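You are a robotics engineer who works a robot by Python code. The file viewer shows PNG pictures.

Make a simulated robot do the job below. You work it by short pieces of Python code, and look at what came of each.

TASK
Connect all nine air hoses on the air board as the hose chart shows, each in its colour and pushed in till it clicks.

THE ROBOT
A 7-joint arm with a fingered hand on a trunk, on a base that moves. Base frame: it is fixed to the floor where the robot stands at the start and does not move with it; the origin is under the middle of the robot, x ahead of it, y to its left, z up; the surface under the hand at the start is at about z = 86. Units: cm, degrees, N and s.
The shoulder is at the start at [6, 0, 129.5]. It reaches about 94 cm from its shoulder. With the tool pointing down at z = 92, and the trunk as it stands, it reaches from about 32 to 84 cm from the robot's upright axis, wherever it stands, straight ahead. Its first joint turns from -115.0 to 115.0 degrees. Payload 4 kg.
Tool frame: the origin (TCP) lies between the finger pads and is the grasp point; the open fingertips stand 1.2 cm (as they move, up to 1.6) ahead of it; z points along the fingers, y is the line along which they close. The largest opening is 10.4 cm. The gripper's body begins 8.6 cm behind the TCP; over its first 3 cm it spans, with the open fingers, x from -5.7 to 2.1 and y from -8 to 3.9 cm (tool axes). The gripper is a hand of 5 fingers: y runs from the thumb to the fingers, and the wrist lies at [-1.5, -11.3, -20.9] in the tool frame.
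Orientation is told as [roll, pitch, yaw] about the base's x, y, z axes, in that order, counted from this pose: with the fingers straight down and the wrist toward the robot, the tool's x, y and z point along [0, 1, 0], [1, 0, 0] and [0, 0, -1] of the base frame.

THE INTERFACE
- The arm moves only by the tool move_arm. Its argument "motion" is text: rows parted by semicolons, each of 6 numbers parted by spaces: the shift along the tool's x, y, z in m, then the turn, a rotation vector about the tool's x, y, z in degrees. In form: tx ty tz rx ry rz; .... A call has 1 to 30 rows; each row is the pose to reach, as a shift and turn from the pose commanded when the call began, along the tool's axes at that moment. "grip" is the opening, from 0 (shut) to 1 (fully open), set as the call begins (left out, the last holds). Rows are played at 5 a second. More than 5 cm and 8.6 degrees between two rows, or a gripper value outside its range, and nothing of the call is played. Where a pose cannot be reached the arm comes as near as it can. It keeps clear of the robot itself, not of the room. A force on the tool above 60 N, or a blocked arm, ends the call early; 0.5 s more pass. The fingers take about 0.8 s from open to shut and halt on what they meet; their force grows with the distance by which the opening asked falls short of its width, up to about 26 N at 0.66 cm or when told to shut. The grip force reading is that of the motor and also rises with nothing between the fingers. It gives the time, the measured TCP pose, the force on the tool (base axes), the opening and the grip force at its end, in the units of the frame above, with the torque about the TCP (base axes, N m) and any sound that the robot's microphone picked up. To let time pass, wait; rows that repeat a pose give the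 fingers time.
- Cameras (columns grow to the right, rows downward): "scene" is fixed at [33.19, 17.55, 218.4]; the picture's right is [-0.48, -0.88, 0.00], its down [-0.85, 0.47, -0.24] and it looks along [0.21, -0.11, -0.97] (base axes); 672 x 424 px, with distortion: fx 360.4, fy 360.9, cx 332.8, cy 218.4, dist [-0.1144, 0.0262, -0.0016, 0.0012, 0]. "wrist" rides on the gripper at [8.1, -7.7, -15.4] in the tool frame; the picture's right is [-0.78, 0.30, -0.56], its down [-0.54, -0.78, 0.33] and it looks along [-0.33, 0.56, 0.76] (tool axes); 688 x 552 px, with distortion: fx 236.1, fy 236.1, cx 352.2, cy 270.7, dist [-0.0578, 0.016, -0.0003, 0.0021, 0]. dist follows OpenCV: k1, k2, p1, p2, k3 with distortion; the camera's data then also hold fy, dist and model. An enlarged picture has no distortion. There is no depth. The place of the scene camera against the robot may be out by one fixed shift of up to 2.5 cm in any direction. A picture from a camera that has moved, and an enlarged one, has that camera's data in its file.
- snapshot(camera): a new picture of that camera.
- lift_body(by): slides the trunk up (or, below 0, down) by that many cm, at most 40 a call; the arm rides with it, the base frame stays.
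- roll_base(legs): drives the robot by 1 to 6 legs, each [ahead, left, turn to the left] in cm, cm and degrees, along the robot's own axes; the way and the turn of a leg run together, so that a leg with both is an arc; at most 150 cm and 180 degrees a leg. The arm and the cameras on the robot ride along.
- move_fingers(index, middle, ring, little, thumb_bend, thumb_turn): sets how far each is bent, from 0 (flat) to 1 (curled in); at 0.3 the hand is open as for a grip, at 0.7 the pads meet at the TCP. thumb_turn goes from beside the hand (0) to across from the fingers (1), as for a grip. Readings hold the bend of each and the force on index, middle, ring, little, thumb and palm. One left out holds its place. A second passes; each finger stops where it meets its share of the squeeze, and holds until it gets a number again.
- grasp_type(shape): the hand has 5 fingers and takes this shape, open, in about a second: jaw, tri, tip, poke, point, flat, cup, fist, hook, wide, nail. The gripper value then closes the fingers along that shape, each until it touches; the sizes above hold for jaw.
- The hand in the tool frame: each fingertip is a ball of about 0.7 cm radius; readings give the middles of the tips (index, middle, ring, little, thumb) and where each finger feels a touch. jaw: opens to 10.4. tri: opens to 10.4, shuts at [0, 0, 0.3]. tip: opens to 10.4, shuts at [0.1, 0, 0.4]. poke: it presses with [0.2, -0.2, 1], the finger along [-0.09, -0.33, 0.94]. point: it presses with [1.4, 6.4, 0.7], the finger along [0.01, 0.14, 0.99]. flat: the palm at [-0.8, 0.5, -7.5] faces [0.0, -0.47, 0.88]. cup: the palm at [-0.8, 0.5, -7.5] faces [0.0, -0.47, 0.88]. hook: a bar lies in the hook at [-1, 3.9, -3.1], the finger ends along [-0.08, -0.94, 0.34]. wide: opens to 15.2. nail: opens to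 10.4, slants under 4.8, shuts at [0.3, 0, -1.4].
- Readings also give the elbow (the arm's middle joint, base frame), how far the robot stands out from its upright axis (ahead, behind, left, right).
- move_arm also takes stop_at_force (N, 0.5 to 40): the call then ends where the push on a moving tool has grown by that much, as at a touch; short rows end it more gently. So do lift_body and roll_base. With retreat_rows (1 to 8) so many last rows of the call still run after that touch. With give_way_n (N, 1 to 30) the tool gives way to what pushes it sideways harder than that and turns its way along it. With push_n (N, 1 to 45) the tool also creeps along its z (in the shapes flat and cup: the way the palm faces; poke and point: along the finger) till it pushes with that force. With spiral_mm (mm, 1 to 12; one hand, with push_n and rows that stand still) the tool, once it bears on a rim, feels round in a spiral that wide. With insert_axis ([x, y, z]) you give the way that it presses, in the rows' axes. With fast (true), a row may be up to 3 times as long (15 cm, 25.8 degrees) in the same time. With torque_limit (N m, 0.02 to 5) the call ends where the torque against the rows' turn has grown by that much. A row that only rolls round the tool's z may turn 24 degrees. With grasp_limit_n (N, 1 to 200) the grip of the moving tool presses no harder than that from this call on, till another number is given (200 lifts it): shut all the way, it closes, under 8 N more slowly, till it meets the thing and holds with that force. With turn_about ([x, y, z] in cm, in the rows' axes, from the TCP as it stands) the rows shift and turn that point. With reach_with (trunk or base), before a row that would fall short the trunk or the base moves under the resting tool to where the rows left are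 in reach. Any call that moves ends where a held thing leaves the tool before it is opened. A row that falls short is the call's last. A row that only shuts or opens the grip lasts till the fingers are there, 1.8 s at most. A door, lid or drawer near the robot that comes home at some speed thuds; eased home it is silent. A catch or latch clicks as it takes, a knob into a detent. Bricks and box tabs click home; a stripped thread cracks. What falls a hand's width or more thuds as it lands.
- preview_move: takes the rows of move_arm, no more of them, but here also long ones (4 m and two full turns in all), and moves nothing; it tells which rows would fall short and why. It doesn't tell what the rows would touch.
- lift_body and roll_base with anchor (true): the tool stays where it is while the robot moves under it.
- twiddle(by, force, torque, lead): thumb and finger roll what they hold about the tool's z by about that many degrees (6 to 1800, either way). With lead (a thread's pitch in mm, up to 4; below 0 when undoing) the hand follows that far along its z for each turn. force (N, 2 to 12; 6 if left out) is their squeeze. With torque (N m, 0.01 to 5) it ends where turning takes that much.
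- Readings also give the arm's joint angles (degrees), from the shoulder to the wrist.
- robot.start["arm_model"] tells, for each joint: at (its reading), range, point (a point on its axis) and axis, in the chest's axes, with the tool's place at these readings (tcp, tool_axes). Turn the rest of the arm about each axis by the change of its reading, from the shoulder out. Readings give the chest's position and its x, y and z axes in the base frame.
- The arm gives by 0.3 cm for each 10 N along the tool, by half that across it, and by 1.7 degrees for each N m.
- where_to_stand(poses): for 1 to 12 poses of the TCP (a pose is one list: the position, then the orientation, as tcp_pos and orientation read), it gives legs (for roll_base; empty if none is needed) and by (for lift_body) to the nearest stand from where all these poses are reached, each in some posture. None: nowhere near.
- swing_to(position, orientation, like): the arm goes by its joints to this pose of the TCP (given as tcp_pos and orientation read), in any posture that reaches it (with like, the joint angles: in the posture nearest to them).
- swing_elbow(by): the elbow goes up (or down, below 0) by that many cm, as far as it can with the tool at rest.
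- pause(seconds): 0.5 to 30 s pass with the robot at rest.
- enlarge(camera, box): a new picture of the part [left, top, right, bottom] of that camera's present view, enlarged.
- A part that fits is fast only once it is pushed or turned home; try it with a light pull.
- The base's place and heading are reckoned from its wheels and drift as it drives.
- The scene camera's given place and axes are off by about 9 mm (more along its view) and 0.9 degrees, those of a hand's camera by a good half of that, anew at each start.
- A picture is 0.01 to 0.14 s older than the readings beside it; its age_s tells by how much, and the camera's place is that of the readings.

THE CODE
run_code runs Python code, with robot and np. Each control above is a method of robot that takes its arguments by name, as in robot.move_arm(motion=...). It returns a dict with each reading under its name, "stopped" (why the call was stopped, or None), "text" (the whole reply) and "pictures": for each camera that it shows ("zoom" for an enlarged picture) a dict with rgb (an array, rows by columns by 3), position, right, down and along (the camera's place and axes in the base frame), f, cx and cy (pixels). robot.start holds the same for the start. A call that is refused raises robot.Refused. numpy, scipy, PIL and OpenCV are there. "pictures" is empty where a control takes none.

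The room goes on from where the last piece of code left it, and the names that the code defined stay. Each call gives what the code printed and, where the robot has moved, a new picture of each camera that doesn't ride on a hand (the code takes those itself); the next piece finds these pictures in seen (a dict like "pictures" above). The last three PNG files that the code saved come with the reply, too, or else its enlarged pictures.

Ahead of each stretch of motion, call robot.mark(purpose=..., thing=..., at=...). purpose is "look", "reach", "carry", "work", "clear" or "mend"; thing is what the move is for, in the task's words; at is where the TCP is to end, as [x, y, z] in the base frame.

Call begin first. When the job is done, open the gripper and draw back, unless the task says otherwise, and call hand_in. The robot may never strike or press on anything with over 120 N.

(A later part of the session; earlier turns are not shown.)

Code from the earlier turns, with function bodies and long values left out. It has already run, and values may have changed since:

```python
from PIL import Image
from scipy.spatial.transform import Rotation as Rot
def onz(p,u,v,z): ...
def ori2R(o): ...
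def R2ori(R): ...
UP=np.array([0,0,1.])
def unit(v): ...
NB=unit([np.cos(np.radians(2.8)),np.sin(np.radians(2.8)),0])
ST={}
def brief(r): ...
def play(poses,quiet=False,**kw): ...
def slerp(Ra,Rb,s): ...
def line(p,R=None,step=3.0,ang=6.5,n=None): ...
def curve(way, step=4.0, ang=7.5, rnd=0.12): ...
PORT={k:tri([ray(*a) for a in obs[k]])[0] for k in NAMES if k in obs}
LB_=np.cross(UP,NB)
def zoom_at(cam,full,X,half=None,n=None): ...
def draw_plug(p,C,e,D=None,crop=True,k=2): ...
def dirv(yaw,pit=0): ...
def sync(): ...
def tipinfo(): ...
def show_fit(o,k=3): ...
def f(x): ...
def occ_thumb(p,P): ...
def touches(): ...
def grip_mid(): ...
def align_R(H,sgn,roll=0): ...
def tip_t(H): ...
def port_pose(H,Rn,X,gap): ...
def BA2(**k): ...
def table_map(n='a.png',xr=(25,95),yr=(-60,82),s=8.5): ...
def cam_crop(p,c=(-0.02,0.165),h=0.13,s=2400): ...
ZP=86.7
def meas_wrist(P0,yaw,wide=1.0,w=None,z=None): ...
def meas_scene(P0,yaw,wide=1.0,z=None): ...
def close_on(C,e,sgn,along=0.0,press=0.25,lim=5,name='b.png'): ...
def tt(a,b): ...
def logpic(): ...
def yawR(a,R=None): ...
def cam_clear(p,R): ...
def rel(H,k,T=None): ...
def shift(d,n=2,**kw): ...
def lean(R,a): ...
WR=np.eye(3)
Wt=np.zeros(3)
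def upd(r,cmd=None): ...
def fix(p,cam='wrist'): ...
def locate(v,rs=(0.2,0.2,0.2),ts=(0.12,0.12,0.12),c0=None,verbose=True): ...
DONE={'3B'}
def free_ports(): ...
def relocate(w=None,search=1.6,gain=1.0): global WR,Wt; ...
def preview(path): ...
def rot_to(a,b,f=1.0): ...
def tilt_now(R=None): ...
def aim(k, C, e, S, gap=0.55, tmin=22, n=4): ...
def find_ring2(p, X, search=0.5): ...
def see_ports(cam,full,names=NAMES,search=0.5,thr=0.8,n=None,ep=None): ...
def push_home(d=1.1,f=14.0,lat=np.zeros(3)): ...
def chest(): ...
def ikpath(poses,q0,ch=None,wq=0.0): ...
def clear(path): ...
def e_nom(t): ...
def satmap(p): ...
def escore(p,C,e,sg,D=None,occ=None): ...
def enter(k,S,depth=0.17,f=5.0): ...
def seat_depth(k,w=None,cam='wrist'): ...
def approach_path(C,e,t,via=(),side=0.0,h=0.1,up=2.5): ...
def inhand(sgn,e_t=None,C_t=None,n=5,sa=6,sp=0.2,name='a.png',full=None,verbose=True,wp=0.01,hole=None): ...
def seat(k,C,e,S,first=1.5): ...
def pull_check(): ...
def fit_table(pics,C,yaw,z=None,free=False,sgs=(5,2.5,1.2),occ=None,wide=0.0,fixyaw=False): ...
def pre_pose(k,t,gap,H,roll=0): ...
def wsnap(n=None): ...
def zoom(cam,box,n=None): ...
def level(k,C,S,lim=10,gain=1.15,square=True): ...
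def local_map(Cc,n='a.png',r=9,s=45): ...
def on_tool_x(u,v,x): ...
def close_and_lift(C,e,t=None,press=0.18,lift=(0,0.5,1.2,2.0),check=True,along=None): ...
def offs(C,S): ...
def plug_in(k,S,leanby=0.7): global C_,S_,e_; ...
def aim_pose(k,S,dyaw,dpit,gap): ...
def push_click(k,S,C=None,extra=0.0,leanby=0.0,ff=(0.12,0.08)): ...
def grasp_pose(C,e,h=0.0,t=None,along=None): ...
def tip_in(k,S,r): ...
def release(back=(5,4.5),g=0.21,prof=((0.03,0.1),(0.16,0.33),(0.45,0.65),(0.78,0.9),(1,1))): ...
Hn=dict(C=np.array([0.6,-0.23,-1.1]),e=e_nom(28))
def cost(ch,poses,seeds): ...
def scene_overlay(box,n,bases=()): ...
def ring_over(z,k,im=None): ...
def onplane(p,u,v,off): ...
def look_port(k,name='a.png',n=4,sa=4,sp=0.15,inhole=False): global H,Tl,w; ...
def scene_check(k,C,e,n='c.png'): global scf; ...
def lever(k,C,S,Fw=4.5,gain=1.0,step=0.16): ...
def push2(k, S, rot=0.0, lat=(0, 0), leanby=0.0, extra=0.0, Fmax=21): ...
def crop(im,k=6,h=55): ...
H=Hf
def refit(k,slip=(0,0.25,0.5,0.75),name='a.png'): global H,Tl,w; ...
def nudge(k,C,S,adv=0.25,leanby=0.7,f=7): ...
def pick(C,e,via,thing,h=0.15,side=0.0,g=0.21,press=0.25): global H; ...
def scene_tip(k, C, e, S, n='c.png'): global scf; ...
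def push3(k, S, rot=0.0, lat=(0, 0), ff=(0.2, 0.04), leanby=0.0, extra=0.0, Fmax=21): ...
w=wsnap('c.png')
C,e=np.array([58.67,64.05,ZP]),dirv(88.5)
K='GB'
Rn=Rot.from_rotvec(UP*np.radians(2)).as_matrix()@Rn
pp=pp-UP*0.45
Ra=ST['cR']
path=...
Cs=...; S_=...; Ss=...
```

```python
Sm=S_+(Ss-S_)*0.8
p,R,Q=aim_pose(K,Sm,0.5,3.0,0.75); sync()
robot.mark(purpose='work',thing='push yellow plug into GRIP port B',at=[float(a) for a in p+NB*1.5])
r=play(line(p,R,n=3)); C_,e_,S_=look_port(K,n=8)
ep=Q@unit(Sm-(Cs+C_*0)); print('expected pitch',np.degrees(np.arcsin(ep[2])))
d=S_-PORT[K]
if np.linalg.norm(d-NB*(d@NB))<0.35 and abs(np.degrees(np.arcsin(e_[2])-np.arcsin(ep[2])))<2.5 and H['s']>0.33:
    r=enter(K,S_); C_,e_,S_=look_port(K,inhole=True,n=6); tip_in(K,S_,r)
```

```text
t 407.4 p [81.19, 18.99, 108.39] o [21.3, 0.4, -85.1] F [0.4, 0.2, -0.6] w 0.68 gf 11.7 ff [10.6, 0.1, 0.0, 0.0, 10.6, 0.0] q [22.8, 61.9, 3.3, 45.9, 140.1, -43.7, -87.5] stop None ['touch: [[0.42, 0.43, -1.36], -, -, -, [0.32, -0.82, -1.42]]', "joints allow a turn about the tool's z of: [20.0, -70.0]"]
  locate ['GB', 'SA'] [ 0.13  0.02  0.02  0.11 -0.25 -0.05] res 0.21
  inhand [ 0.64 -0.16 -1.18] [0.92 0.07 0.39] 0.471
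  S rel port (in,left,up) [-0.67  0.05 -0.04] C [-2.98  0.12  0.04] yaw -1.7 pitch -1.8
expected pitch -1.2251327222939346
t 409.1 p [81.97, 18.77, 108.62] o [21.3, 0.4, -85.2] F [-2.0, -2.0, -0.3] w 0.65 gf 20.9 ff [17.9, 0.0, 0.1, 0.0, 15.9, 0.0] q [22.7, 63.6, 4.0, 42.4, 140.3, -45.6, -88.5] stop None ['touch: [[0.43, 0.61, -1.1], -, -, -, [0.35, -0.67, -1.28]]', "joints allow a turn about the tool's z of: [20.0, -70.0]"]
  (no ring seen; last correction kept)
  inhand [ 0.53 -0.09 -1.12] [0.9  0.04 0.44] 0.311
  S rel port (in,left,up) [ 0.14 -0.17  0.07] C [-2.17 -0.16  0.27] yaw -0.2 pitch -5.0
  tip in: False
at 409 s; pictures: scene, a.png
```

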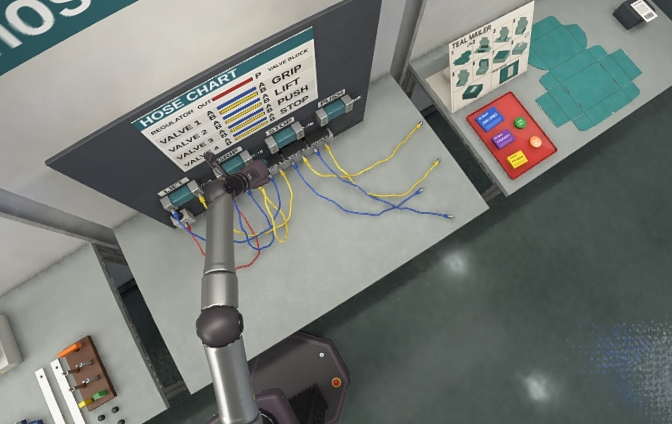

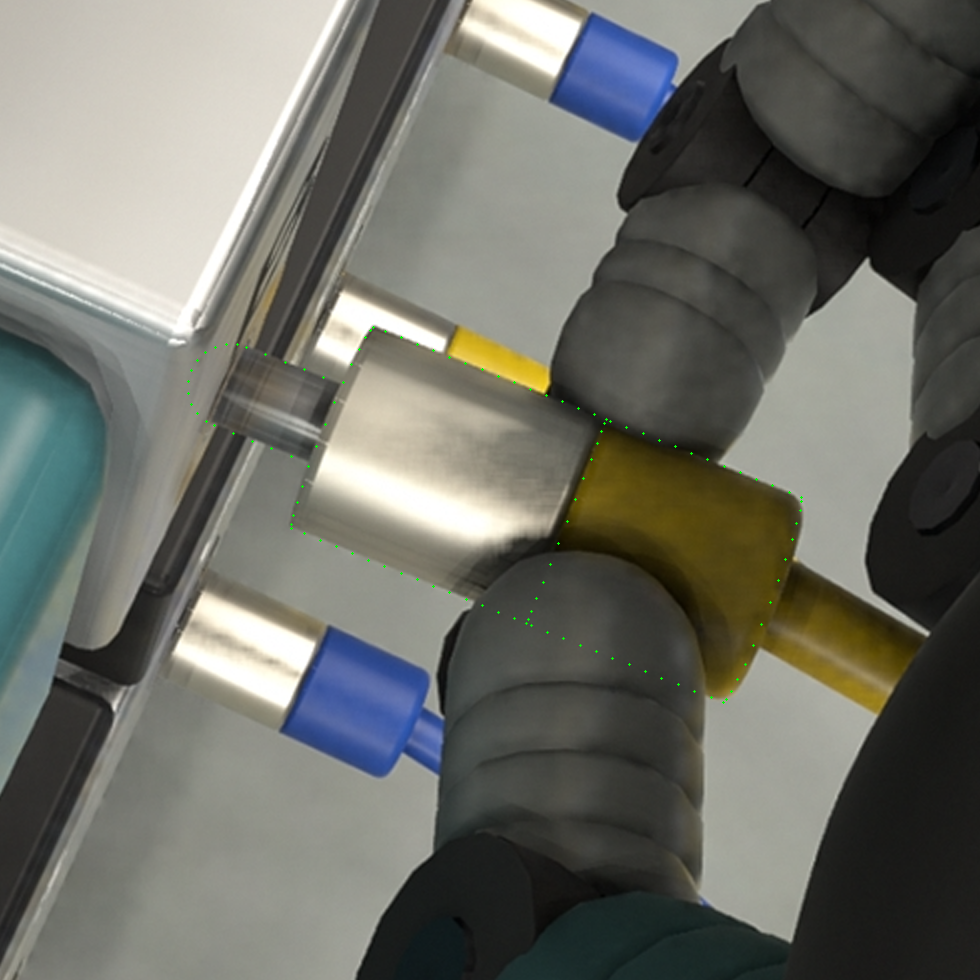

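```python
ok=push3(K,S_,rot=-1.0,lat=(0.0,-0.12),ff=(0.12,0.0),leanby=0.3); print('snap',ok)
if ok: r=pull_check()
```

```text
t 411.7 p [82.96, 18.81, 108.41] o [22.3, 0.1, -85.4] F [-14.6, -1.4, -1.5] w 0.7 gf 26.5 ff [24.9, 0.0, 0.1, 0.1, 23.4, 0.0] q [22.4, 65.9, 4.3, 39.0, 139.9, -45.9, -88.0] stop None ['touch: [[0.42, 0.65, -1.15], -, -, -, [0.29, -0.75, -1.25]]', "joints allow a turn about the tool's z of: [20.0, -70.0]", 'heard: snap']
  clearance to face plane: camera -1.8 wrist 5.0 hand 0.7
  tips tool [0.25, 0.99, -1.26] [0.17, -1.14, -1.61] world [ 82.64  17.94 109.5 ] [ 82.26  20.05 109.8 ] gap 2.16 bend [0.74, 1.0, 1.0, 1.0, 0.5, 1.0]
snap True
t 412.9 p [82.73, 18.94, 108.26] o [22.6, 0.1, -85.0] F [2.3, -4.3, -2.3] w 0.63 gf 25.9 ff [25.8, 0.1, 0.0, 0.0, 21.8, 0.0] q [22.6, 64.2, 4.1, 42.2, 139.5, -44.2, -87.1] stop None ['touch: [[0.49, 0.59, -1.01], -, -, -, [0.29, -0.64, -1.34]]', "joints allow a turn about the tool's z of: [20.0, -70.0]"]
at 413 s; pictures: scene, b.png
```

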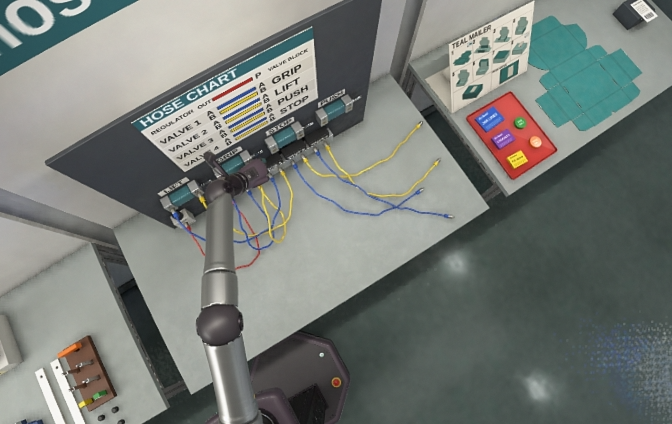

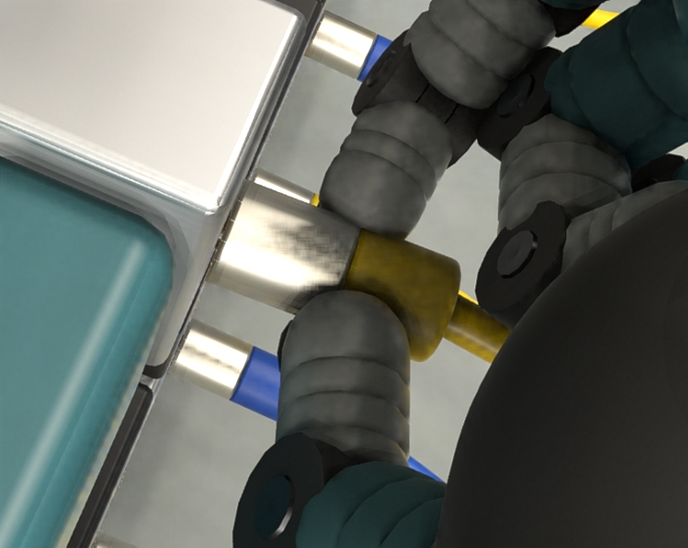

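```python
DONE.add(K)
robot.mark(purpose='clear',thing='yellow plug in GRIP port B',at=[float(a) for a in ST['p']-NB*8+UP*4])
r=release(back=(8,4.0),prof=((0.03,0.1),(0.12,0.33),(0.33,0.65),(0.6,0.88),(0.85,0.98),(1,1))); scf=table_map()
Image.fromarray(seat_depth(K,cam='scene')).save('b.png')
RP={}
for nme,P0,yaw in (('B4',[39.8,-37.2,ZP],-127),('Y3',[60.4,-45.4,ZP],-70),('B1',[53.6,-32.6,ZP],-88),('Y1',[77.4,-47.7,ZP],-72)):
    o,z_=meas_scene(P0,yaw,1.0); RP[nme]=o; print(nme,o)
ROLL=0
poses=[grasp_pose(RP[n][0],RP[n][1],t=30) for n in RP]+[pre_pose(k,21,-0.7,Hn) for k in ('SA','SB','PA','PB')]
seeds=[[10,70,0,90,150,-60,20]]*4+[[0,55,0,65,125,-50,-50]]*4
res=[]
for bx in (8,12,15):
  for by in (-5,-12,-19,-25):
    for bz in (113.8,117.8,121.8):
        c,out=cost(np.array([bx+0.3,by,bz]),poses,seeds); res.append((c,bx,by,bz,out))
res.sort(key=lambda t:t[0])
for t in res[:10]: print(round(t[0],1),t[1:4])
for t in res[:2]:
    for q in t[4]: print(q)
    print()
print([l for l in ST['r']['text'].split('\n') if 'trunk' in l])
```

```text
t 414.9 p [74.71, 18.35, 112.17] o [22.6, 0.0, -85.0] F [-0.4, 0.3, 0.1] w 2.2 gf 0.0 ff [0.0, 0.1, 0.0, 0.1, 0.1, 0.1] q [25.5, 47.9, 2.0, 66.0, 138.0, -36.0, -84.0] stop None ["joints allow a turn about the tool's z of: [50.0, -70.0]"]
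  GB scene gap 0.02 side 0.07 score 0.63
B4 (array([ 39.99, -36.96,  86.7 ]), array([-0.61, -0.79,  0.  ]), np.float64(-127.7152166506307), np.float64(0.5202954596525695))
Y3 (array([ 60.36, -44.95,  86.7 ]), array([ 0.36, -0.93,  0.  ]), np.float64(-68.79843124934021), np.float64(0.5598679926073995))
B1 (array([ 53.62, -32.47,  86.7 ]), array([ 0.11, -0.99,  0.  ]), np.float64(-83.52717000405532), np.float64(0.5256075681652781))
Y1 (array([ 77.39, -47.35,  86.7 ]), array([ 0.33, -0.94,  0.  ]), np.float64(-70.53127025149644), np.float64(0.5597322018577077))
5.3 (15, -12, 117.8)
5.4 (15, -5, 113.8)
5.4 (15, -12, 121.8)
5.4 (15, -12, 113.8)
7.5 (15, -19, 121.8)
7.6 (15, -19, 117.8)
7.8 (15, -19, 113.8)
8.5 (12, -19, 117.8)
9.7 (12, -19, 113.8)
9.9 (12, -12, 113.8)
(array([ 30.,  59.,  -3., 102., 160., -63.,  31.]), np.float64(0.0))
(array([ 19.,  64.,  -4.,  86., 129., -57.,   8.]), np.float64(0.0))
(array([  9.,  60.,  -2.,  99., 142., -61.,  24.]), np.float64(0.0))
(array([ 18.,  88.,  -2.,  29., 139., -83., -14.]), np.float64(0.0))
(array([-31.,  54.,   2.,  54., 135., -80., -42.]), np.float64(0.0))
(array([-22.,  47.,   2.,  68., 133., -70., -44.]), np.float64(0.0))
(array([-13.,  43.,   2.,  75., 131., -62., -47.]), np.float64(0.0))
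(array([ -3.,  41.,   1.,  77., 130., -54., -54.]), np.float64(0.0))

(array([ 37.,  56.,  -4.,  96., 156., -70.,  24.]), np.float64(0.0))
(array([ 26.,  61.,  -4.,  82., 128., -58.,  -2.]), np.float64(0.0))
(array([ 17.,  55.,  -3.,  98., 138., -63.,  16.]), np.float64(0.0))
(array([ 23.,  92.,  -2.,  14., 138., -88., -26.]), np.float64(0.01))
(array([-25.,  45.,   2.,  63., 135., -76., -46.]), np.float64(0.0))
(array([-15.,  40.,   2.,  72., 133., -67., -50.]), np.float64(0.0))
(array([ -6.,  38.,   2.,  76., 132., -59., -56.]), np.float64(0.0))
(array([  4.,  38.,   1.,  75., 133., -52., -64.]), np.float64(0.0))

['trunk travel left (down, up): [-79.9, 19.1]']
at 415 s; pictures: scene, a.png, b.png
```

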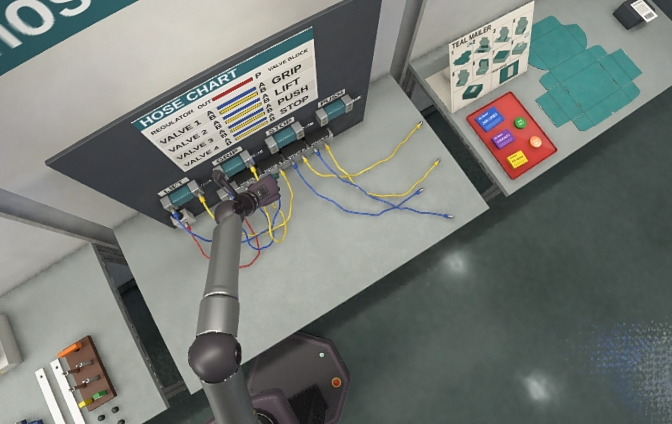

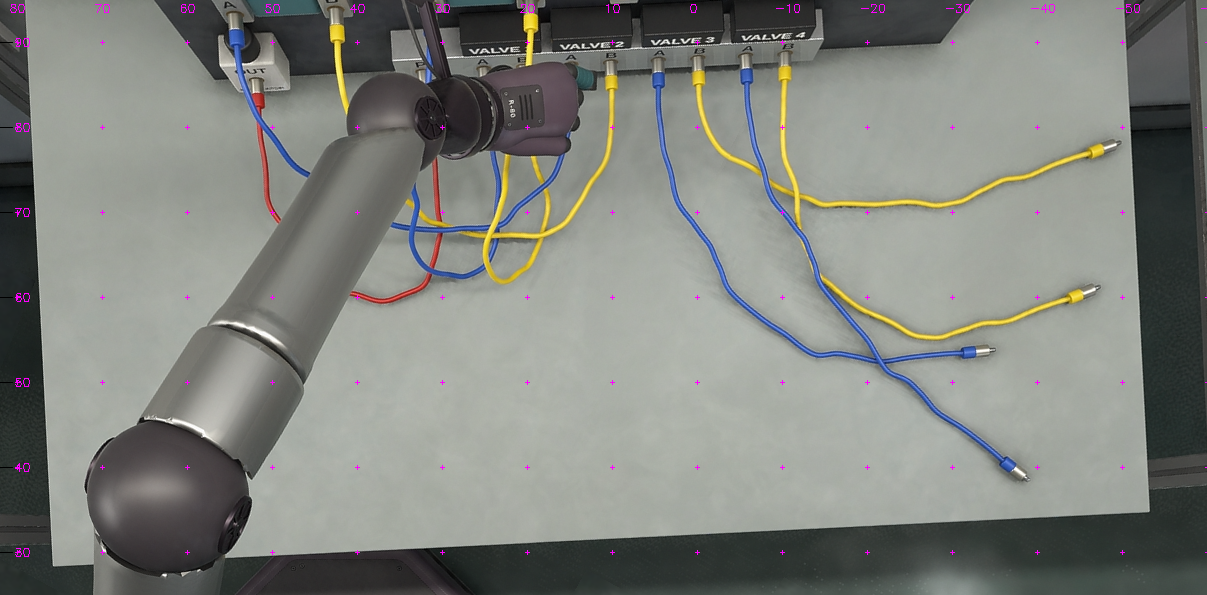

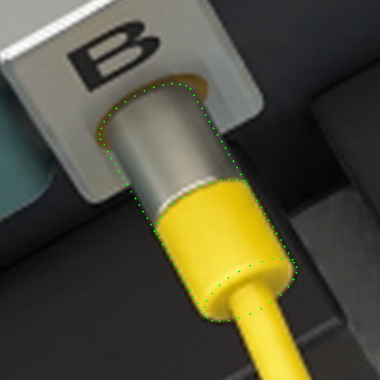

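```python
C,e=RP['B4'][0].copy(),RP['B4'][1]; TP=33; ROLL=0
bx,by,_=ST['r']['robot x, y, heading'] if 'robot x, y, heading' in ST['r'] else (5.36,53.21,0)
DL=np.array([14.5-bx,-14-by,0]); print(DL)
pg,Rg=grasp_pose(C,e,h=0.15,t=TP); ph=pg-DL+UP*9; sync(); Ra=ST['cR']
path=curve([(np.array([62,22,112.]),slerp(Ra,Rg,0.25)),(np.array([42,28,104.]),slerp(Ra,Rg,0.75)),(ph,Rg)],step=4.2,ang=7.8)
preview(path); preview(path+line(ph-UP*9,Rg,n=3)[-1:])
for (p,R),(q,er) in list(zip(path,ikpath(path,ST['r']['joint angles'])))[::3]: print(p,R2ori(R),np.round(q),round(er,2))
```

```text
[  9.15 -67.23   0.  ]
19 ['every row is in reach']
20 ['every row is in reach']
[ 73.51  18.74 112.16] [ 22.7   -0.22 -87.28] [ 24.  47.  -0.  68. 137. -36. -80.] 0.0
[ 65.32  21.06 112.04] [  24.     -1.94 -109.13] [ 11.  40. -12.  83. 133. -45. -52.] 0.0
[ 57.67  23.3  110.27] [  25.97   -3.1  -132.4 ] [  4.  39. -17.  90. 136. -58. -30.] 0.0
[ 50.77  25.37 107.51] [  28.2    -3.39 -155.38] [  1.  42. -20.  94. 145. -68. -13.] 0.0
[ 43.87  27.44 104.73] [  30.38   -2.79 -178.34] [  1.  44. -21.  97. 156. -74.   2.] 0.0
[36.18 29.14 99.27] [ 32.16  -1.36 158.46] [  9.  48. -17. 102. 164. -72.  18.] 0.0
[30.62 30.23 94.76] [ 33.     0.   142.28] [ 23.  52.  -7. 105. 164. -68.  32.] 0.0
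at 415 s; pictures: scene
```

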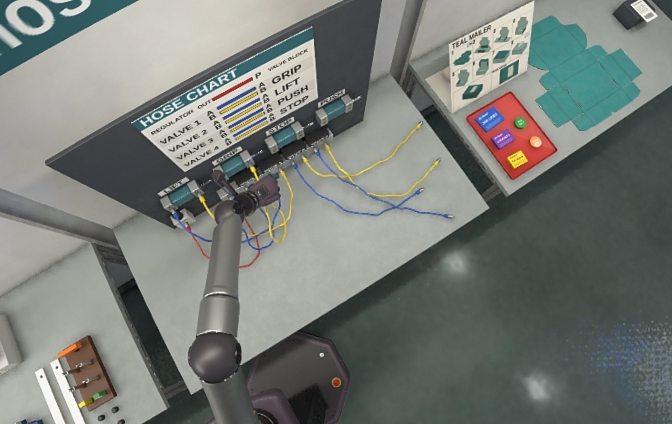

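```python
if clear(path)>1:
    robot.mark(purpose='reach',thing='free end of the blue hose from valve 4 port A',at=[float(a) for a in pg])
    r=play(path,grip=0.21)
    if r['stopped'] is None:
        r=robot.roll_base(legs=[[float(DL[0]),float(DL[1]),0]]); upd(r); brief(r); print(r['robot x, y, heading'])
        w=wsnap('b.png'); o2,z2=meas_wrist(C,-127.7,wide=1.4,w=w); print(o2,'scene',RP['B4'][0]); Image.fromarray(draw_plug(z2,*o2[:2],k=1)).save('c.png'); print(ST['p'],pg)
```

```text
clearance to face plane: camera 7.3 wrist 14.0 hand 10.1
t 419.2 p [30.95, 30.53, 95.16] o [33.0, -0.2, 142.3] F [0.2, 0.0, 0.3] w 2.2 gf 0.1 ff [0.1, 0.0, 0.1, 0.0, 0.0, 0.0] q [36.9, 51.2, 10.5, 106.0, 152.0, -72.4, 42.6] stop None ["joints allow a turn about the tool's z of: [150.0, -360.0]"]
t 423.1 p [39.97, -38.74, 95.17] o [33.1, -0.2, 142.1] F [0.2, -0.5, -0.6] w 2.2 gf 0.0 ff [0.0, 0.0, 0.1, 0.0, 0.1, 0.0] q [37.0, 51.1, 10.5, 106.0, 152.0, -72.4, 42.4] stop None []
[14.4, -16.09, -0.6]
(array([ 38.87, -36.31,  86.7 ]), array([-0.69, -0.73,  0.  ]), np.float64(-133.2815232394936), np.float64(0.23800150600838973)) scene [ 39.99 -36.96  86.7 ]
[ 39.79 -38.63  95.19] [ 39.77 -37.    85.76]
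at 423 s; pictures: scene, b.png, c.png
```

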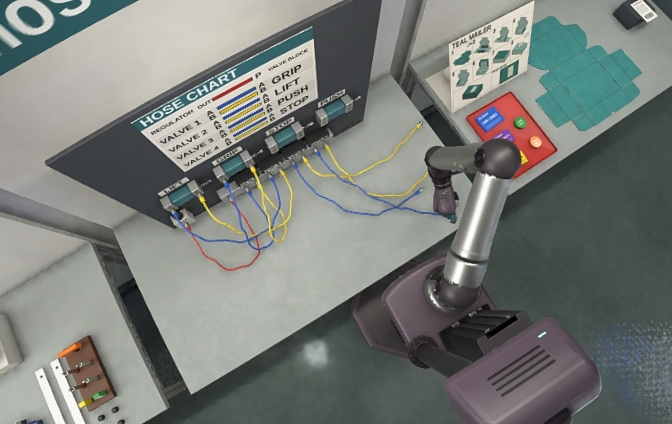

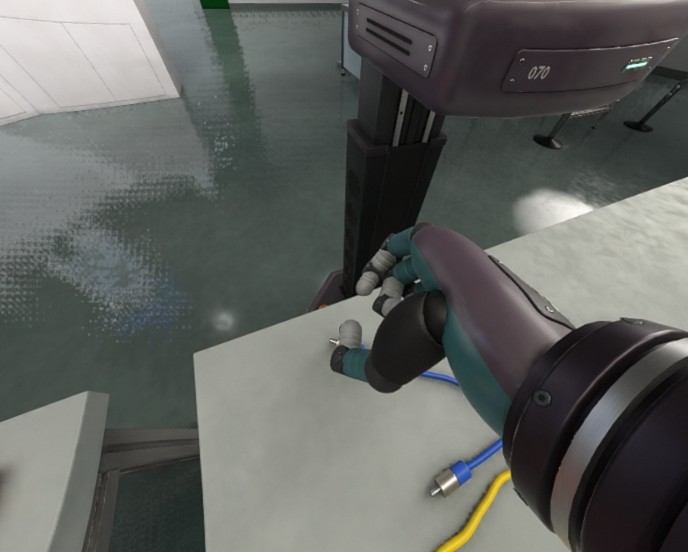

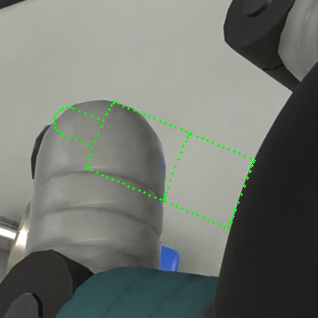

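```python
o3,z3=meas_wrist(RP['B1'][0],-83.5,wide=1.6,w=w); print(o3,'scene',RP['B1'][0],'diff',o3[0]-RP['B1'][0]); Image.fromarray(draw_plug(z3,*o3[:2],k=1)).save('c.png')
z2=fix(zoom_at('wrist',fix(w),C)); 
for dd in (np.zeros(3),o3[0]-RP['B1'][0]):
    im=draw_plug(z2,C+dd,e,crop=False,k=1)
Image.fromarray(im).save('b.png')
wf=fix(w); print('table corner',onz(wf,194,353,86.03))
sf=fix(scf,'scene'); print('scene corner',onz(sf,489,207,86.03))
```

```text
(array([ 53.8 , -33.97,  86.7 ]), array([ 0.1 , -0.99,  0.  ]), np.float64(-84.03498669075532), np.float64(0.6294046483516238)) scene [ 53.62 -32.47  86.7 ] diff [ 0.18 -1.5   0.  ]
table corner [ 34.92 -54.81  86.03]
scene corner [ 35.24 -53.52  86.03]
at 423 s; pictures: c.png, b.png
```

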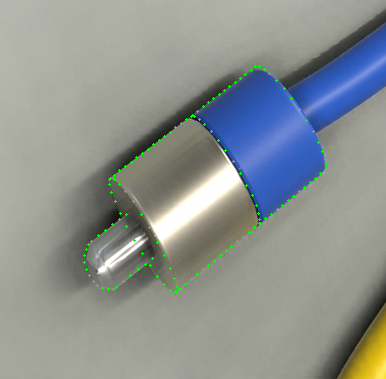

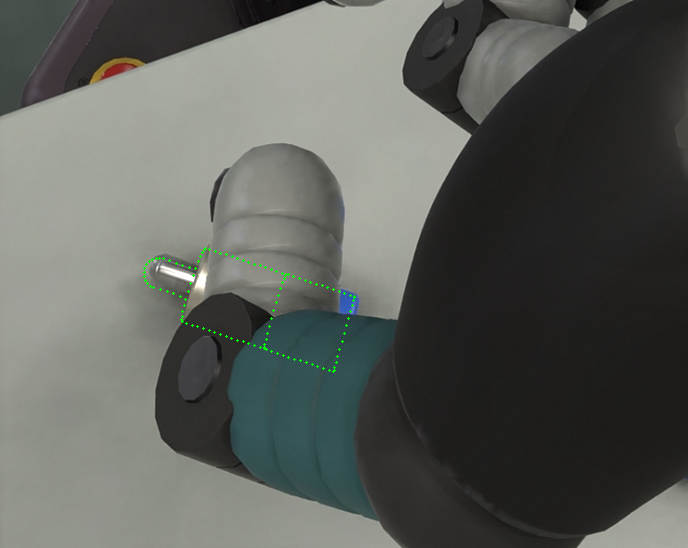

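```python
dW=np.array([-0.12,1.48,0]); Wt=Wt+dW; ST['p']=ST['p']+dW; sync()
pg,Rg=grasp_pose(C,e,h=0.15,t=TP)
path=curve([(pg+UP*2.2,Rg),(pg,Rg)],step=3.0)
if preview(path):
    r=play(path,grip=0.21); err=np.linalg.norm(ST['p']-pg); print('err',err)
    if r['stopped'] is None and err<0.6 and abs(r['contact_force'][2])<4.5:
        r=close_and_lift(C,e,t=TP,press=0.25,lift=None,check=True)
        r=play([(ST['cp'],ST['cR'])]*2,grip=0.0,grasp_limit_n=200); tipinfo(); H=inhand(1,e_nom(TP))
```

```text
5 ['every row is in reach']
t 424.5 p [40.13, -38.67, 85.82] o [33.1, -0.2, 142.1] F [1.8, 0.7, 0.3] w 2.2 gf 0.1 ff [0.0, 0.1, 0.0, 0.1, 0.0, 0.0] q [37.7, 66.4, 11.4, 99.2, 146.7, -66.1, 48.2] stop None ["joints allow a turn about the tool's z of: [130.0, -360.0]"]
err 0.18331030130063664
  seen [ 39.94 -37.    86.7 ] -128.4 0.53 expected [ 39.99 -36.96  86.7 ] -127.7
t 426.4 p [40.16, -38.7, 85.51] o [32.9, 0.3, 142.1] F [-0.3, -0.3, 3.1] w 0.81 gf 6.1 ff [8.3, 0.1, 0.0, 0.0, 6.5, 0.0] q [37.6, 66.6, 11.3, 99.6, 146.4, -65.2, 48.6] stop None ['mean force: [-0.25, -0.47, 2.53]', 'touch: [[0.15, 0.83, -1.18], -, -, -, [0.24, -0.78, -1.33]]', "joints allow a turn about the tool's z of: [130.0, -360.0]"]
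  tips tool [0.34, 1.06, -1.32] [0.31, -1.33, -1.49] world [ 39.32 -36.18  86.8 ] [ 41.28 -37.55  86.94] gap 2.4 bend [0.74, 0.99, 1.0, 1.0, 0.5, 1.0]
t 427.3 p [40.18, -38.67, 85.5] o [32.9, 0.3, 142.1] F [-0.3, 0.0, 3.1] w 0.67 gf 26.0 ff [24.3, 0.0, 0.0, 0.0, 22.9, 0.1] q [37.6, 66.7, 11.4, 99.6, 146.4, -65.1, 48.6] stop None ['mean force: [-0.2, -0.31, 2.22]', 'touch: [[0.41, 0.58, -1.06], -, -, -, [0.42, -0.85, -1.21]]', "joints allow a turn about the tool's z of: [130.0, -360.0]"]
  tips tool [0.36, 0.98, -1.41] [0.29, -1.35, -1.54] world [ 39.42 -36.17  86.87] [ 41.34 -37.5   86.96] gap 2.33 bend [0.75, 1.0, 1.0, 1.0, 0.5, 1.0]
  C [ 39.95 -36.88  86.8 ] yaw -128.5 pitch -1.7 score 0.421 tool [ 0.52 -0.18 -1.23] [0.82 0.01 0.57]
at 427 s; pictures: scene, c.png, a.png
```

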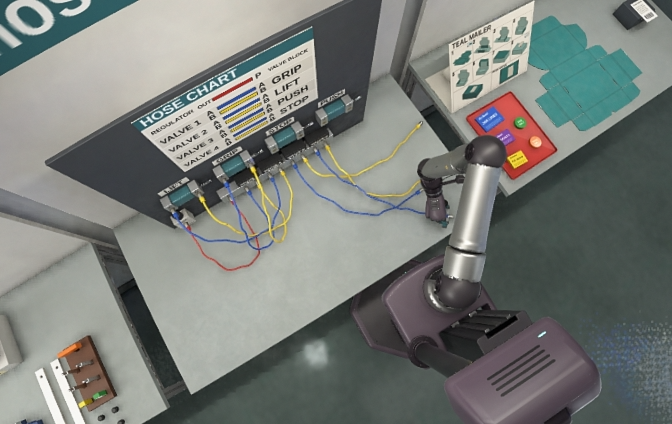

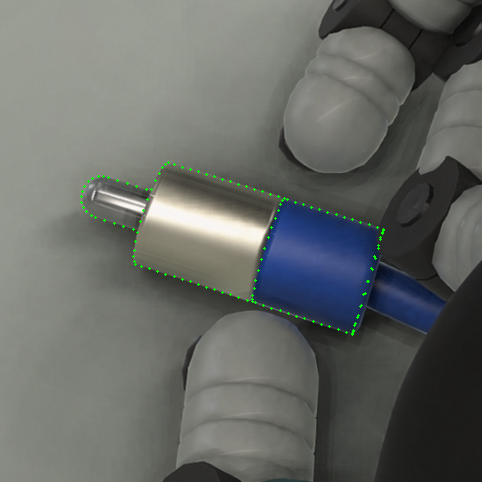

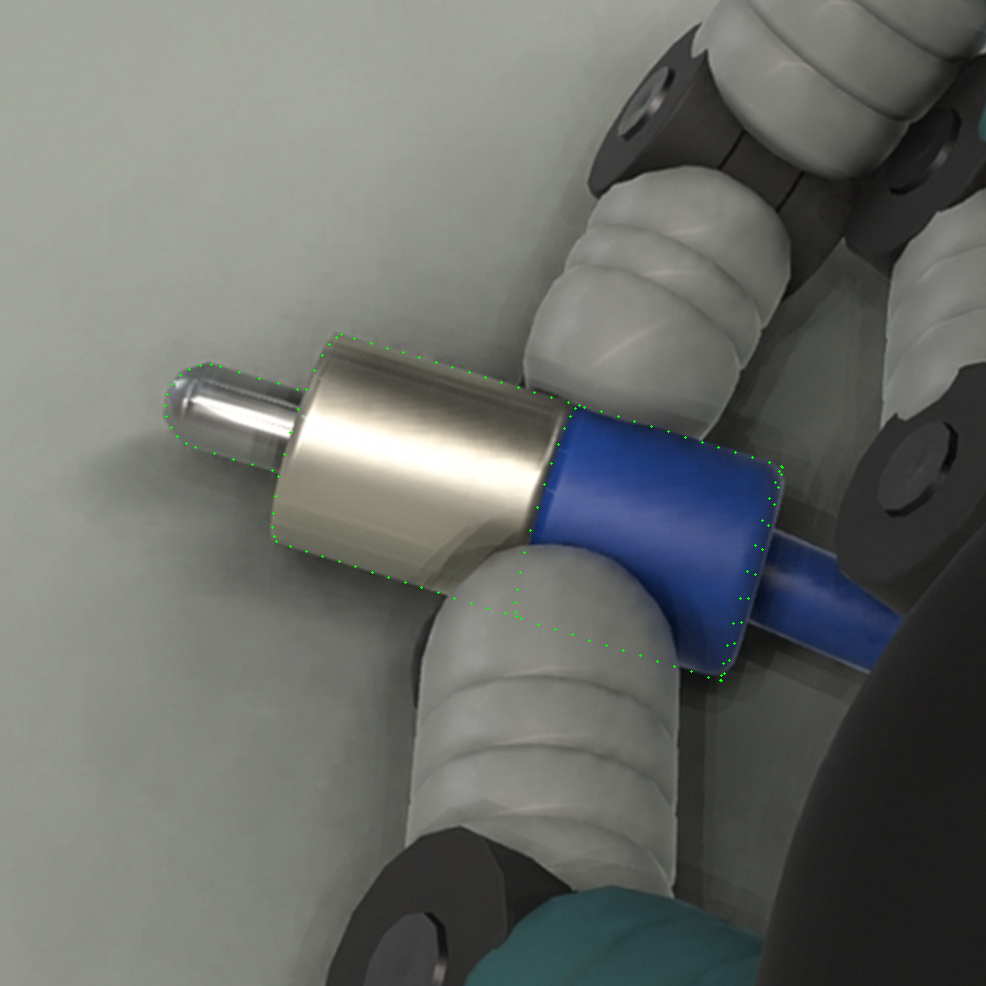

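```python
K='SA'; H['e']=e_nom(33); H['C']=np.array([0.52,-0.18,-1.22])
pp,Rn=pre_pose(K,25,2.2,H,roll=0); pp=pp-UP*0.3-LB_*0.2; sync(); Ra=ST['cR']
path=curve([(ST['cp']+UP*3.2+[0.4,0.5,0],slerp(Ra,Rn,0.04)),(np.array([45,-30,93.]),slerp(Ra,Rn,0.3)),(np.array([54,-13,101.]),slerp(Ra,Rn,0.68)),(np.array([65,4,107.]),slerp(Ra,Rn,0.95)),(pp-NB*5,Rn),(pp,Rn)],step=3.6,ang=7.2)
print(pp,R2ori(Rn)); print([np.round(q) for q,_ in ikpath(path,ST['r']['joint angles'])][::4]); preview(path+[(pp+NB*3,lean(Rn,-5))])
if preview(path) and clear(path)>-1.5:
    robot.mark(purpose='carry',thing='blue hose plug to STOP port A',at=[float(a) for a in pp])
    r=play(path); w=wsnap(); Image.fromarray(w['rgb']).save('b.png')
    v=see_ports('wrist',w,names=free_ports(),search=1.2,thr=0.6,n='c.png'); locate(v,rs=(0.12,0.12,0.6),ts=(0.7,0.7,0.08))
```

```text
[ 80.15   9.3  108.29] [ 25.     0.   -87.14]
[array([ 37.,  65.,  12., 101., 146., -66.,  48.]), array([ 26.,  56.,  17., 111., 137., -68.,  46.]), array([ 13.,  50.,  25., 116., 131., -73.,  42.]), array([  1.,  44.,  34., 116., 125., -80.,  31.]), array([ -8.,  44.,  39., 105., 118., -86.,  14.]), array([-14.,  50.,  40.,  86., 110., -87.,  -7.]), array([-17.,  60.,  38.,  61., 105., -88., -24.])]
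26 ['every row is in reach']
25 ['every row is in reach']
  clearance to face plane: camera 1.9 wrist 8.6 hand 4.0
t 433.4 p [80.82, 7.87, 108.18] o [24.9, 0.1, -87.3] F [-0.7, -0.2, -0.2] w 0.67 gf 11.9 ff [10.9, 0.1, 0.0, 0.0, 10.6, 0.0] q [-17.4, 59.8, 37.6, 61.6, 105.2, -87.4, -23.3] stop None ['touch: [[0.37, 0.49, -1.21], -, -, -, [0.37, -0.86, -1.41]]', "joints allow a turn about the tool's z of: [230.0, -300.0]"]
  locate ['SA', 'SB', 'PA'] [-0.01 -0.    0.32 -0.36  0.31  0.01] res 0.11
at 434 s; pictures: scene, b.png, c.png
```

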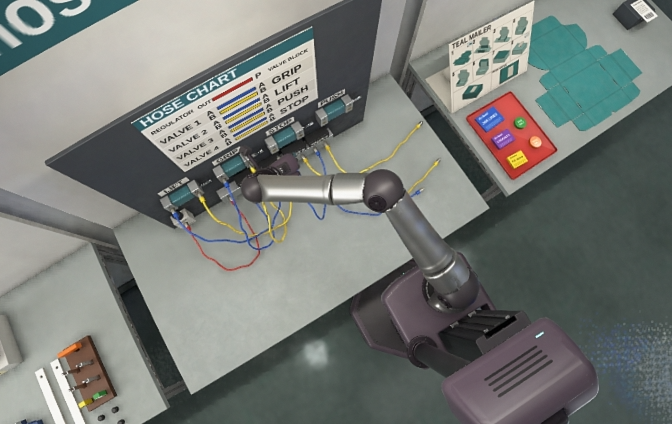

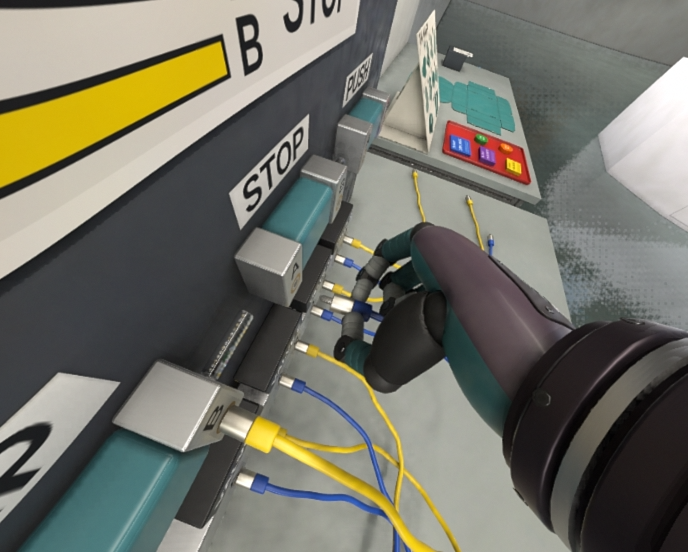

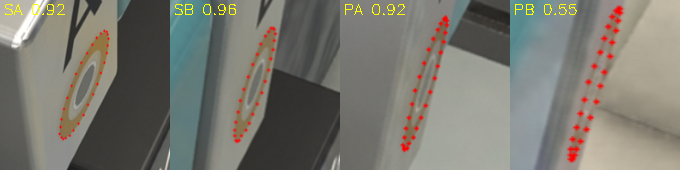

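```python
print(relocate(w,search=1.2)); print(WR,Wt)
C_,e_,S_=look_port(K,sa=10,n=8); tipinfo(); Cs,es,Ss=scene_tip(K,C_,e_,S_)
```

```text
locate ['SA', 'SB', 'PA'] [-0.01 -0.    0.32 -0.36  0.31  0.01] res 0.10
True
[[ 1.   -0.01  0.  ]
 [ 0.01  1.    0.  ]
 [ 0.    0.    1.  ]] [-0.67  1.28  0.  ]
  locate ['SA', 'SB', 'PA'] [-0.04 -0.    0.    0.   -0.    0.  ] res 0.17
  inhand [ 0.63 -0.18 -1.21] [ 0.89 -0.03  0.45] 0.458
  S rel port (in,left,up) [-2.35  0.32 -0.11] C [-4.66  0.25 -0.03] yaw 1.7 pitch -2.0
  tips tool [0.49, 1.05, -1.39] [0.4, -1.27, -1.51] world [ 79.77   8.67 109.66] [ 79.52  10.98 109.73] gap 2.32 bend [0.75, 1.0, 1.0, 1.0, 0.5, 1.0]
  scene tip shift -0.05 [1 2 2 3 4 5 6 7 8 8 8 7 6 5 4 4 3 2 2 1 1]
at 434 s; pictures: a.png, c.png
```

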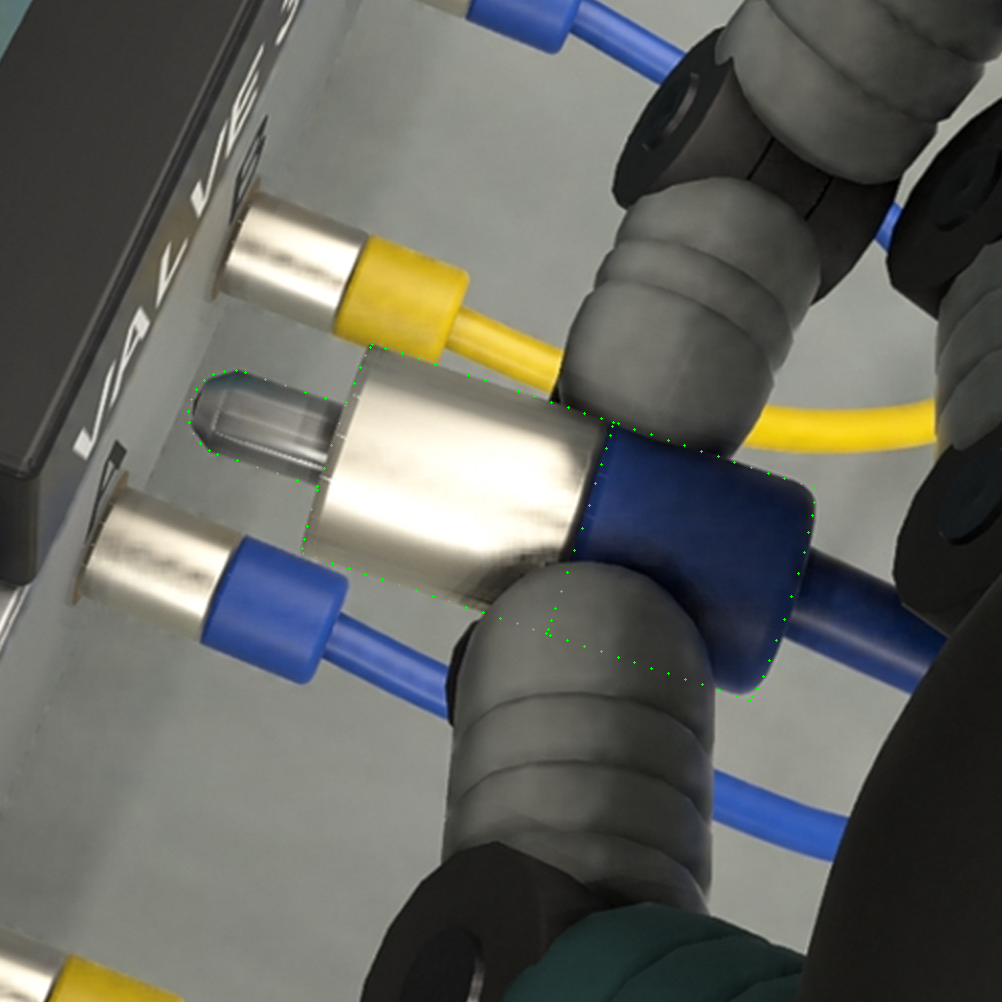

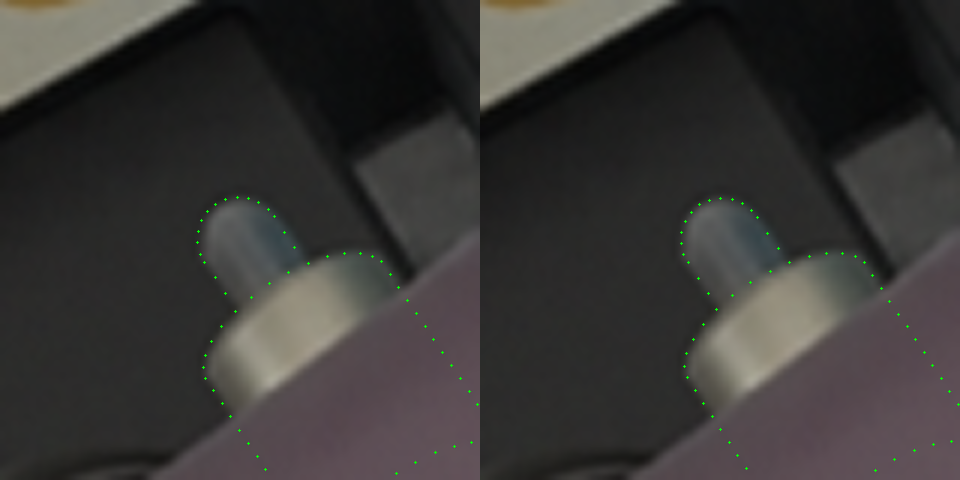

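```python
def finish(K,Sm,C0,dy,dp,what):
    global C_,e_,S_,r
    p,R,Q=aim_pose(K,Sm,dy,dp,0.75); sync()
    robot.mark(purpose='work',thing=what,at=[float(a) for a in p+NB*1.5])
    r=play(line(p,R,n=3)); C_,e_,S_=look_port(K,n=8)
    ep=Q@unit(Sm-C0); print('expected pitch %.1f'%np.degrees(np.arcsin(ep[2]))); d=S_-PORT[K]
    if not(np.linalg.norm(d-NB*(d@NB))<0.35 and abs(np.degrees(np.arcsin(e_[2])-np.arcsin(ep[2])))<2.5 and H['s']>0.33): return None
    r=enter(K,S_); C_,e_,S_=look_port(K,inhole=True,n=6); d=S_-PORT[K]; F=np.array(r['contact_force'])
    if not(d@NB>-0.1 and np.linalg.norm(d-NB*(d@NB))<0.2 and H['s']>0.28 and np.linalg.norm(F-NB*(F@NB))<3.5 and offs(C_,S_)<0.42): return None
    off=S_-C_; ok=push3(K,S_,rot=0.0,lat=(off@LB_,off[2]*(1.0 if off[2]>0 else 0.7)),ff=(0.15,0.03),leanby=0.5); print('snap',ok)
    if ok: r=pull_check()
    return ok
ok=finish(K,S_+(Ss-S_)*0.8,C_,-2.0,-1.0,'push blue plug into STOP port A')
```

```text
t 434.7 p [82.26, 7.68, 108.2] o [25.9, -0.1, -89.2] F [0.1, -0.3, 0.7] w 0.67 gf 11.8 ff [11.0, 0.0, 0.1, 0.0, 10.6, 0.0] q [-18.3, 62.0, 36.7, 56.7, 104.7, -88.5, -24.2] stop None ['touch: [[0.46, 0.48, -1.13], -, -, -, [0.5, -0.87, -1.41]]', "joints allow a turn about the tool's z of: [230.0, -300.0]"]
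  locate ['SA', 'SB', 'PA'] [-0.06 -0.01 -0.03 -0.12 -0.08  0.01] res 0.18
  inhand [ 0.62 -0.18 -1.21] [ 0.88 -0.02  0.47] 0.444
  S rel port (in,left,up) [-0.76 -0.08 -0.1 ] C [-3.08 -0.07 -0.02] yaw -0.4 pitch -2.1
expected pitch -1.9
t 436.8 p [83.17, 7.68, 108.19] o [25.8, -0.1, -89.1] F [0.9, 1.6, 0.0] w 0.6 gf 25.7 ff [22.9, 0.0, 0.1, 0.0, 23.0, 0.0] q [-18.7, 63.1, 36.6, 54.2, 104.4, -88.6, -25.7] stop stopped in row 5: the force on the tool changed by as much as was asked; the commanded pose now lies on the row's line, as far along as the tool got ['touch: [[0.35, 0.46, -1.11], -, -, -, [0.44, -0.77, -1.17]]', "joints allow a turn about the tool's z of: [230.0, -290.0]", "stopped in row 5: the force on the tool changed by as much as was asked; the commanded pose now lies on the row's line, as far along as the tool got"]
  locate ['SA', 'SB'] [-0.05 -0.01 -0.1   0.01 -0.09  0.13] res 0.12
  inhand [ 0.51 -0.12 -1.06] [ 0.92 -0.03  0.39] 0.412
  S rel port (in,left,up) [0.08 0.02 0.01] C [-2.23  0.   -0.11] yaw 0.5 pitch 2.9
t 439.9 p [84.2, 7.91, 108.34] o [26.2, -0.1, -89.4] F [-15.3, -4.0, -2.4] w 0.66 gf 26.7 ff [26.1, 0.1, 0.1, 0.1, 22.0, 0.1] q [-19.7, 65.2, 36.1, 49.5, 104.0, -88.9, -27.8] stop None ['touch: [[0.4, 0.62, -0.94], -, -, -, [0.11, -0.74, -1.33]]', "joints allow a turn about the tool's z of: [50.0, -260.0]", 'heard: snap']
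  clearance to face plane: camera -1.3 wrist 5.3 hand 0.7
  tips tool [0.24, 0.96, -1.33] [0.0, -1.21, -1.66] world [ 83.12   8.91 109.67] [ 82.72  11.07 109.85] gap 2.21 bend [0.74, 1.0, 1.0, 1.0, 0.5, 1.0]
snap True
t 440.7 p [84.16, 7.79, 108.34] o [26.3, 0.0, -89.3] F [4.9, -0.7, -4.3] w 0.58 gf 25.7 ff [23.8, 0.0, 0.1, 0.1, 21.8, 0.1] q [-19.2, 64.1, 36.3, 51.8, 104.0, -88.6, -26.5] stop None ['touch: [[0.47, 0.52, -1.1], -, -, -, [0.31, -0.78, -1.33]]', "joints allow a turn about the tool's z of: [230.0, -290.0]"]
at 441 s; pictures: scene, a.png, b.png
```

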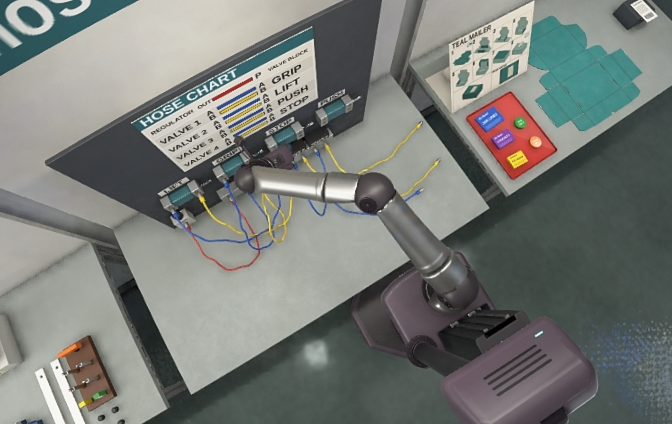

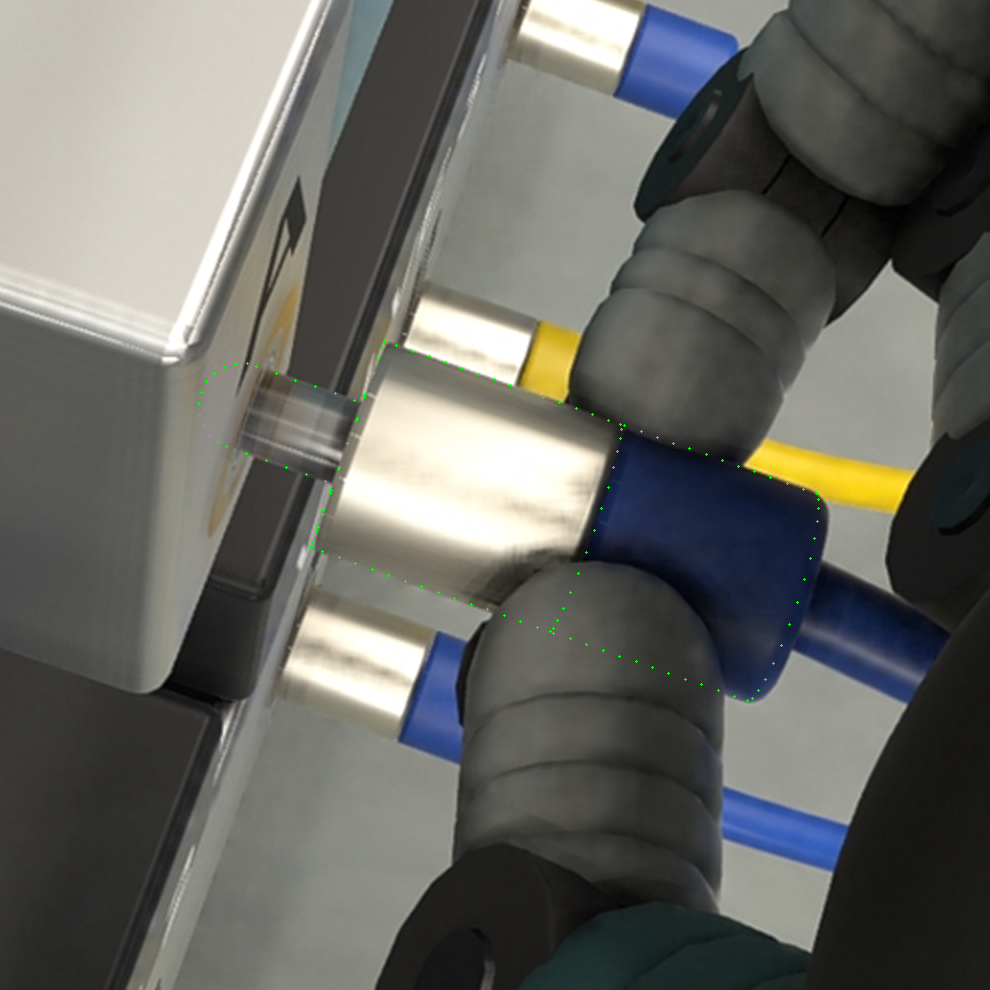

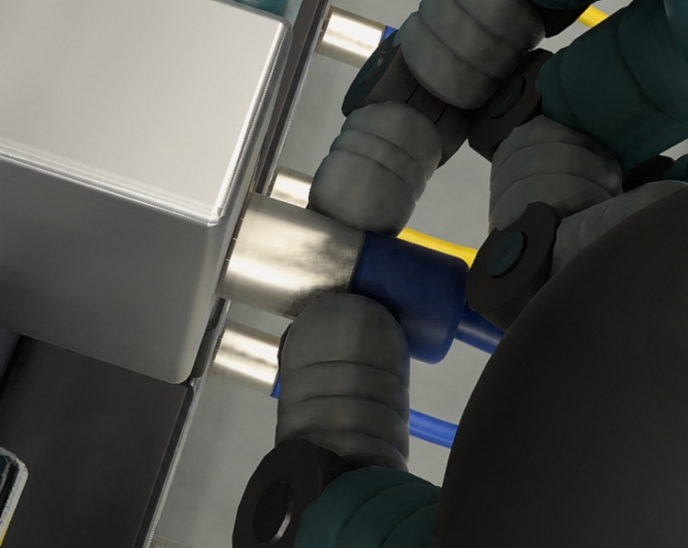

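```python
DONE.add(K)
robot.mark(purpose='clear',thing='blue plug in STOP port A',at=[float(a) for a in ST['p']-NB*7+UP*4])
r=release(back=(7,4.0),prof=((0.03,0.1),(0.13,0.33),(0.36,0.65),(0.62,0.88),(0.85,0.98),(1,1))); scf=table_map()
o,z_=meas_scene(RP['Y3'][0],-69,1.0); print(o); Image.fromarray(draw_plug(z_,*o[:2],k=1)).save('c.png'); w=wsnap('b.png')
```

```text
t 442.9 p [76.85, 7.78, 112.28] o [26.3, 0.0, -89.2] F [0.5, 0.8, -0.4] w 2.24 gf 0.0 ff [0.1, 0.0, 0.0, 0.1, 0.0, 0.0] q [-16.6, 52.7, 39.7, 69.2, 107.5, -90.8, -18.6] stop None ["joints allow a turn about the tool's z of: [230.0, -310.0]"]
(array([ 60.35, -44.93,  86.7 ]), array([ 0.36, -0.93,  0.  ]), np.float64(-68.75302325085026), np.float64(0.5416818352642241))
at 443 s; pictures: scene, a.png, c.png, b.png
```

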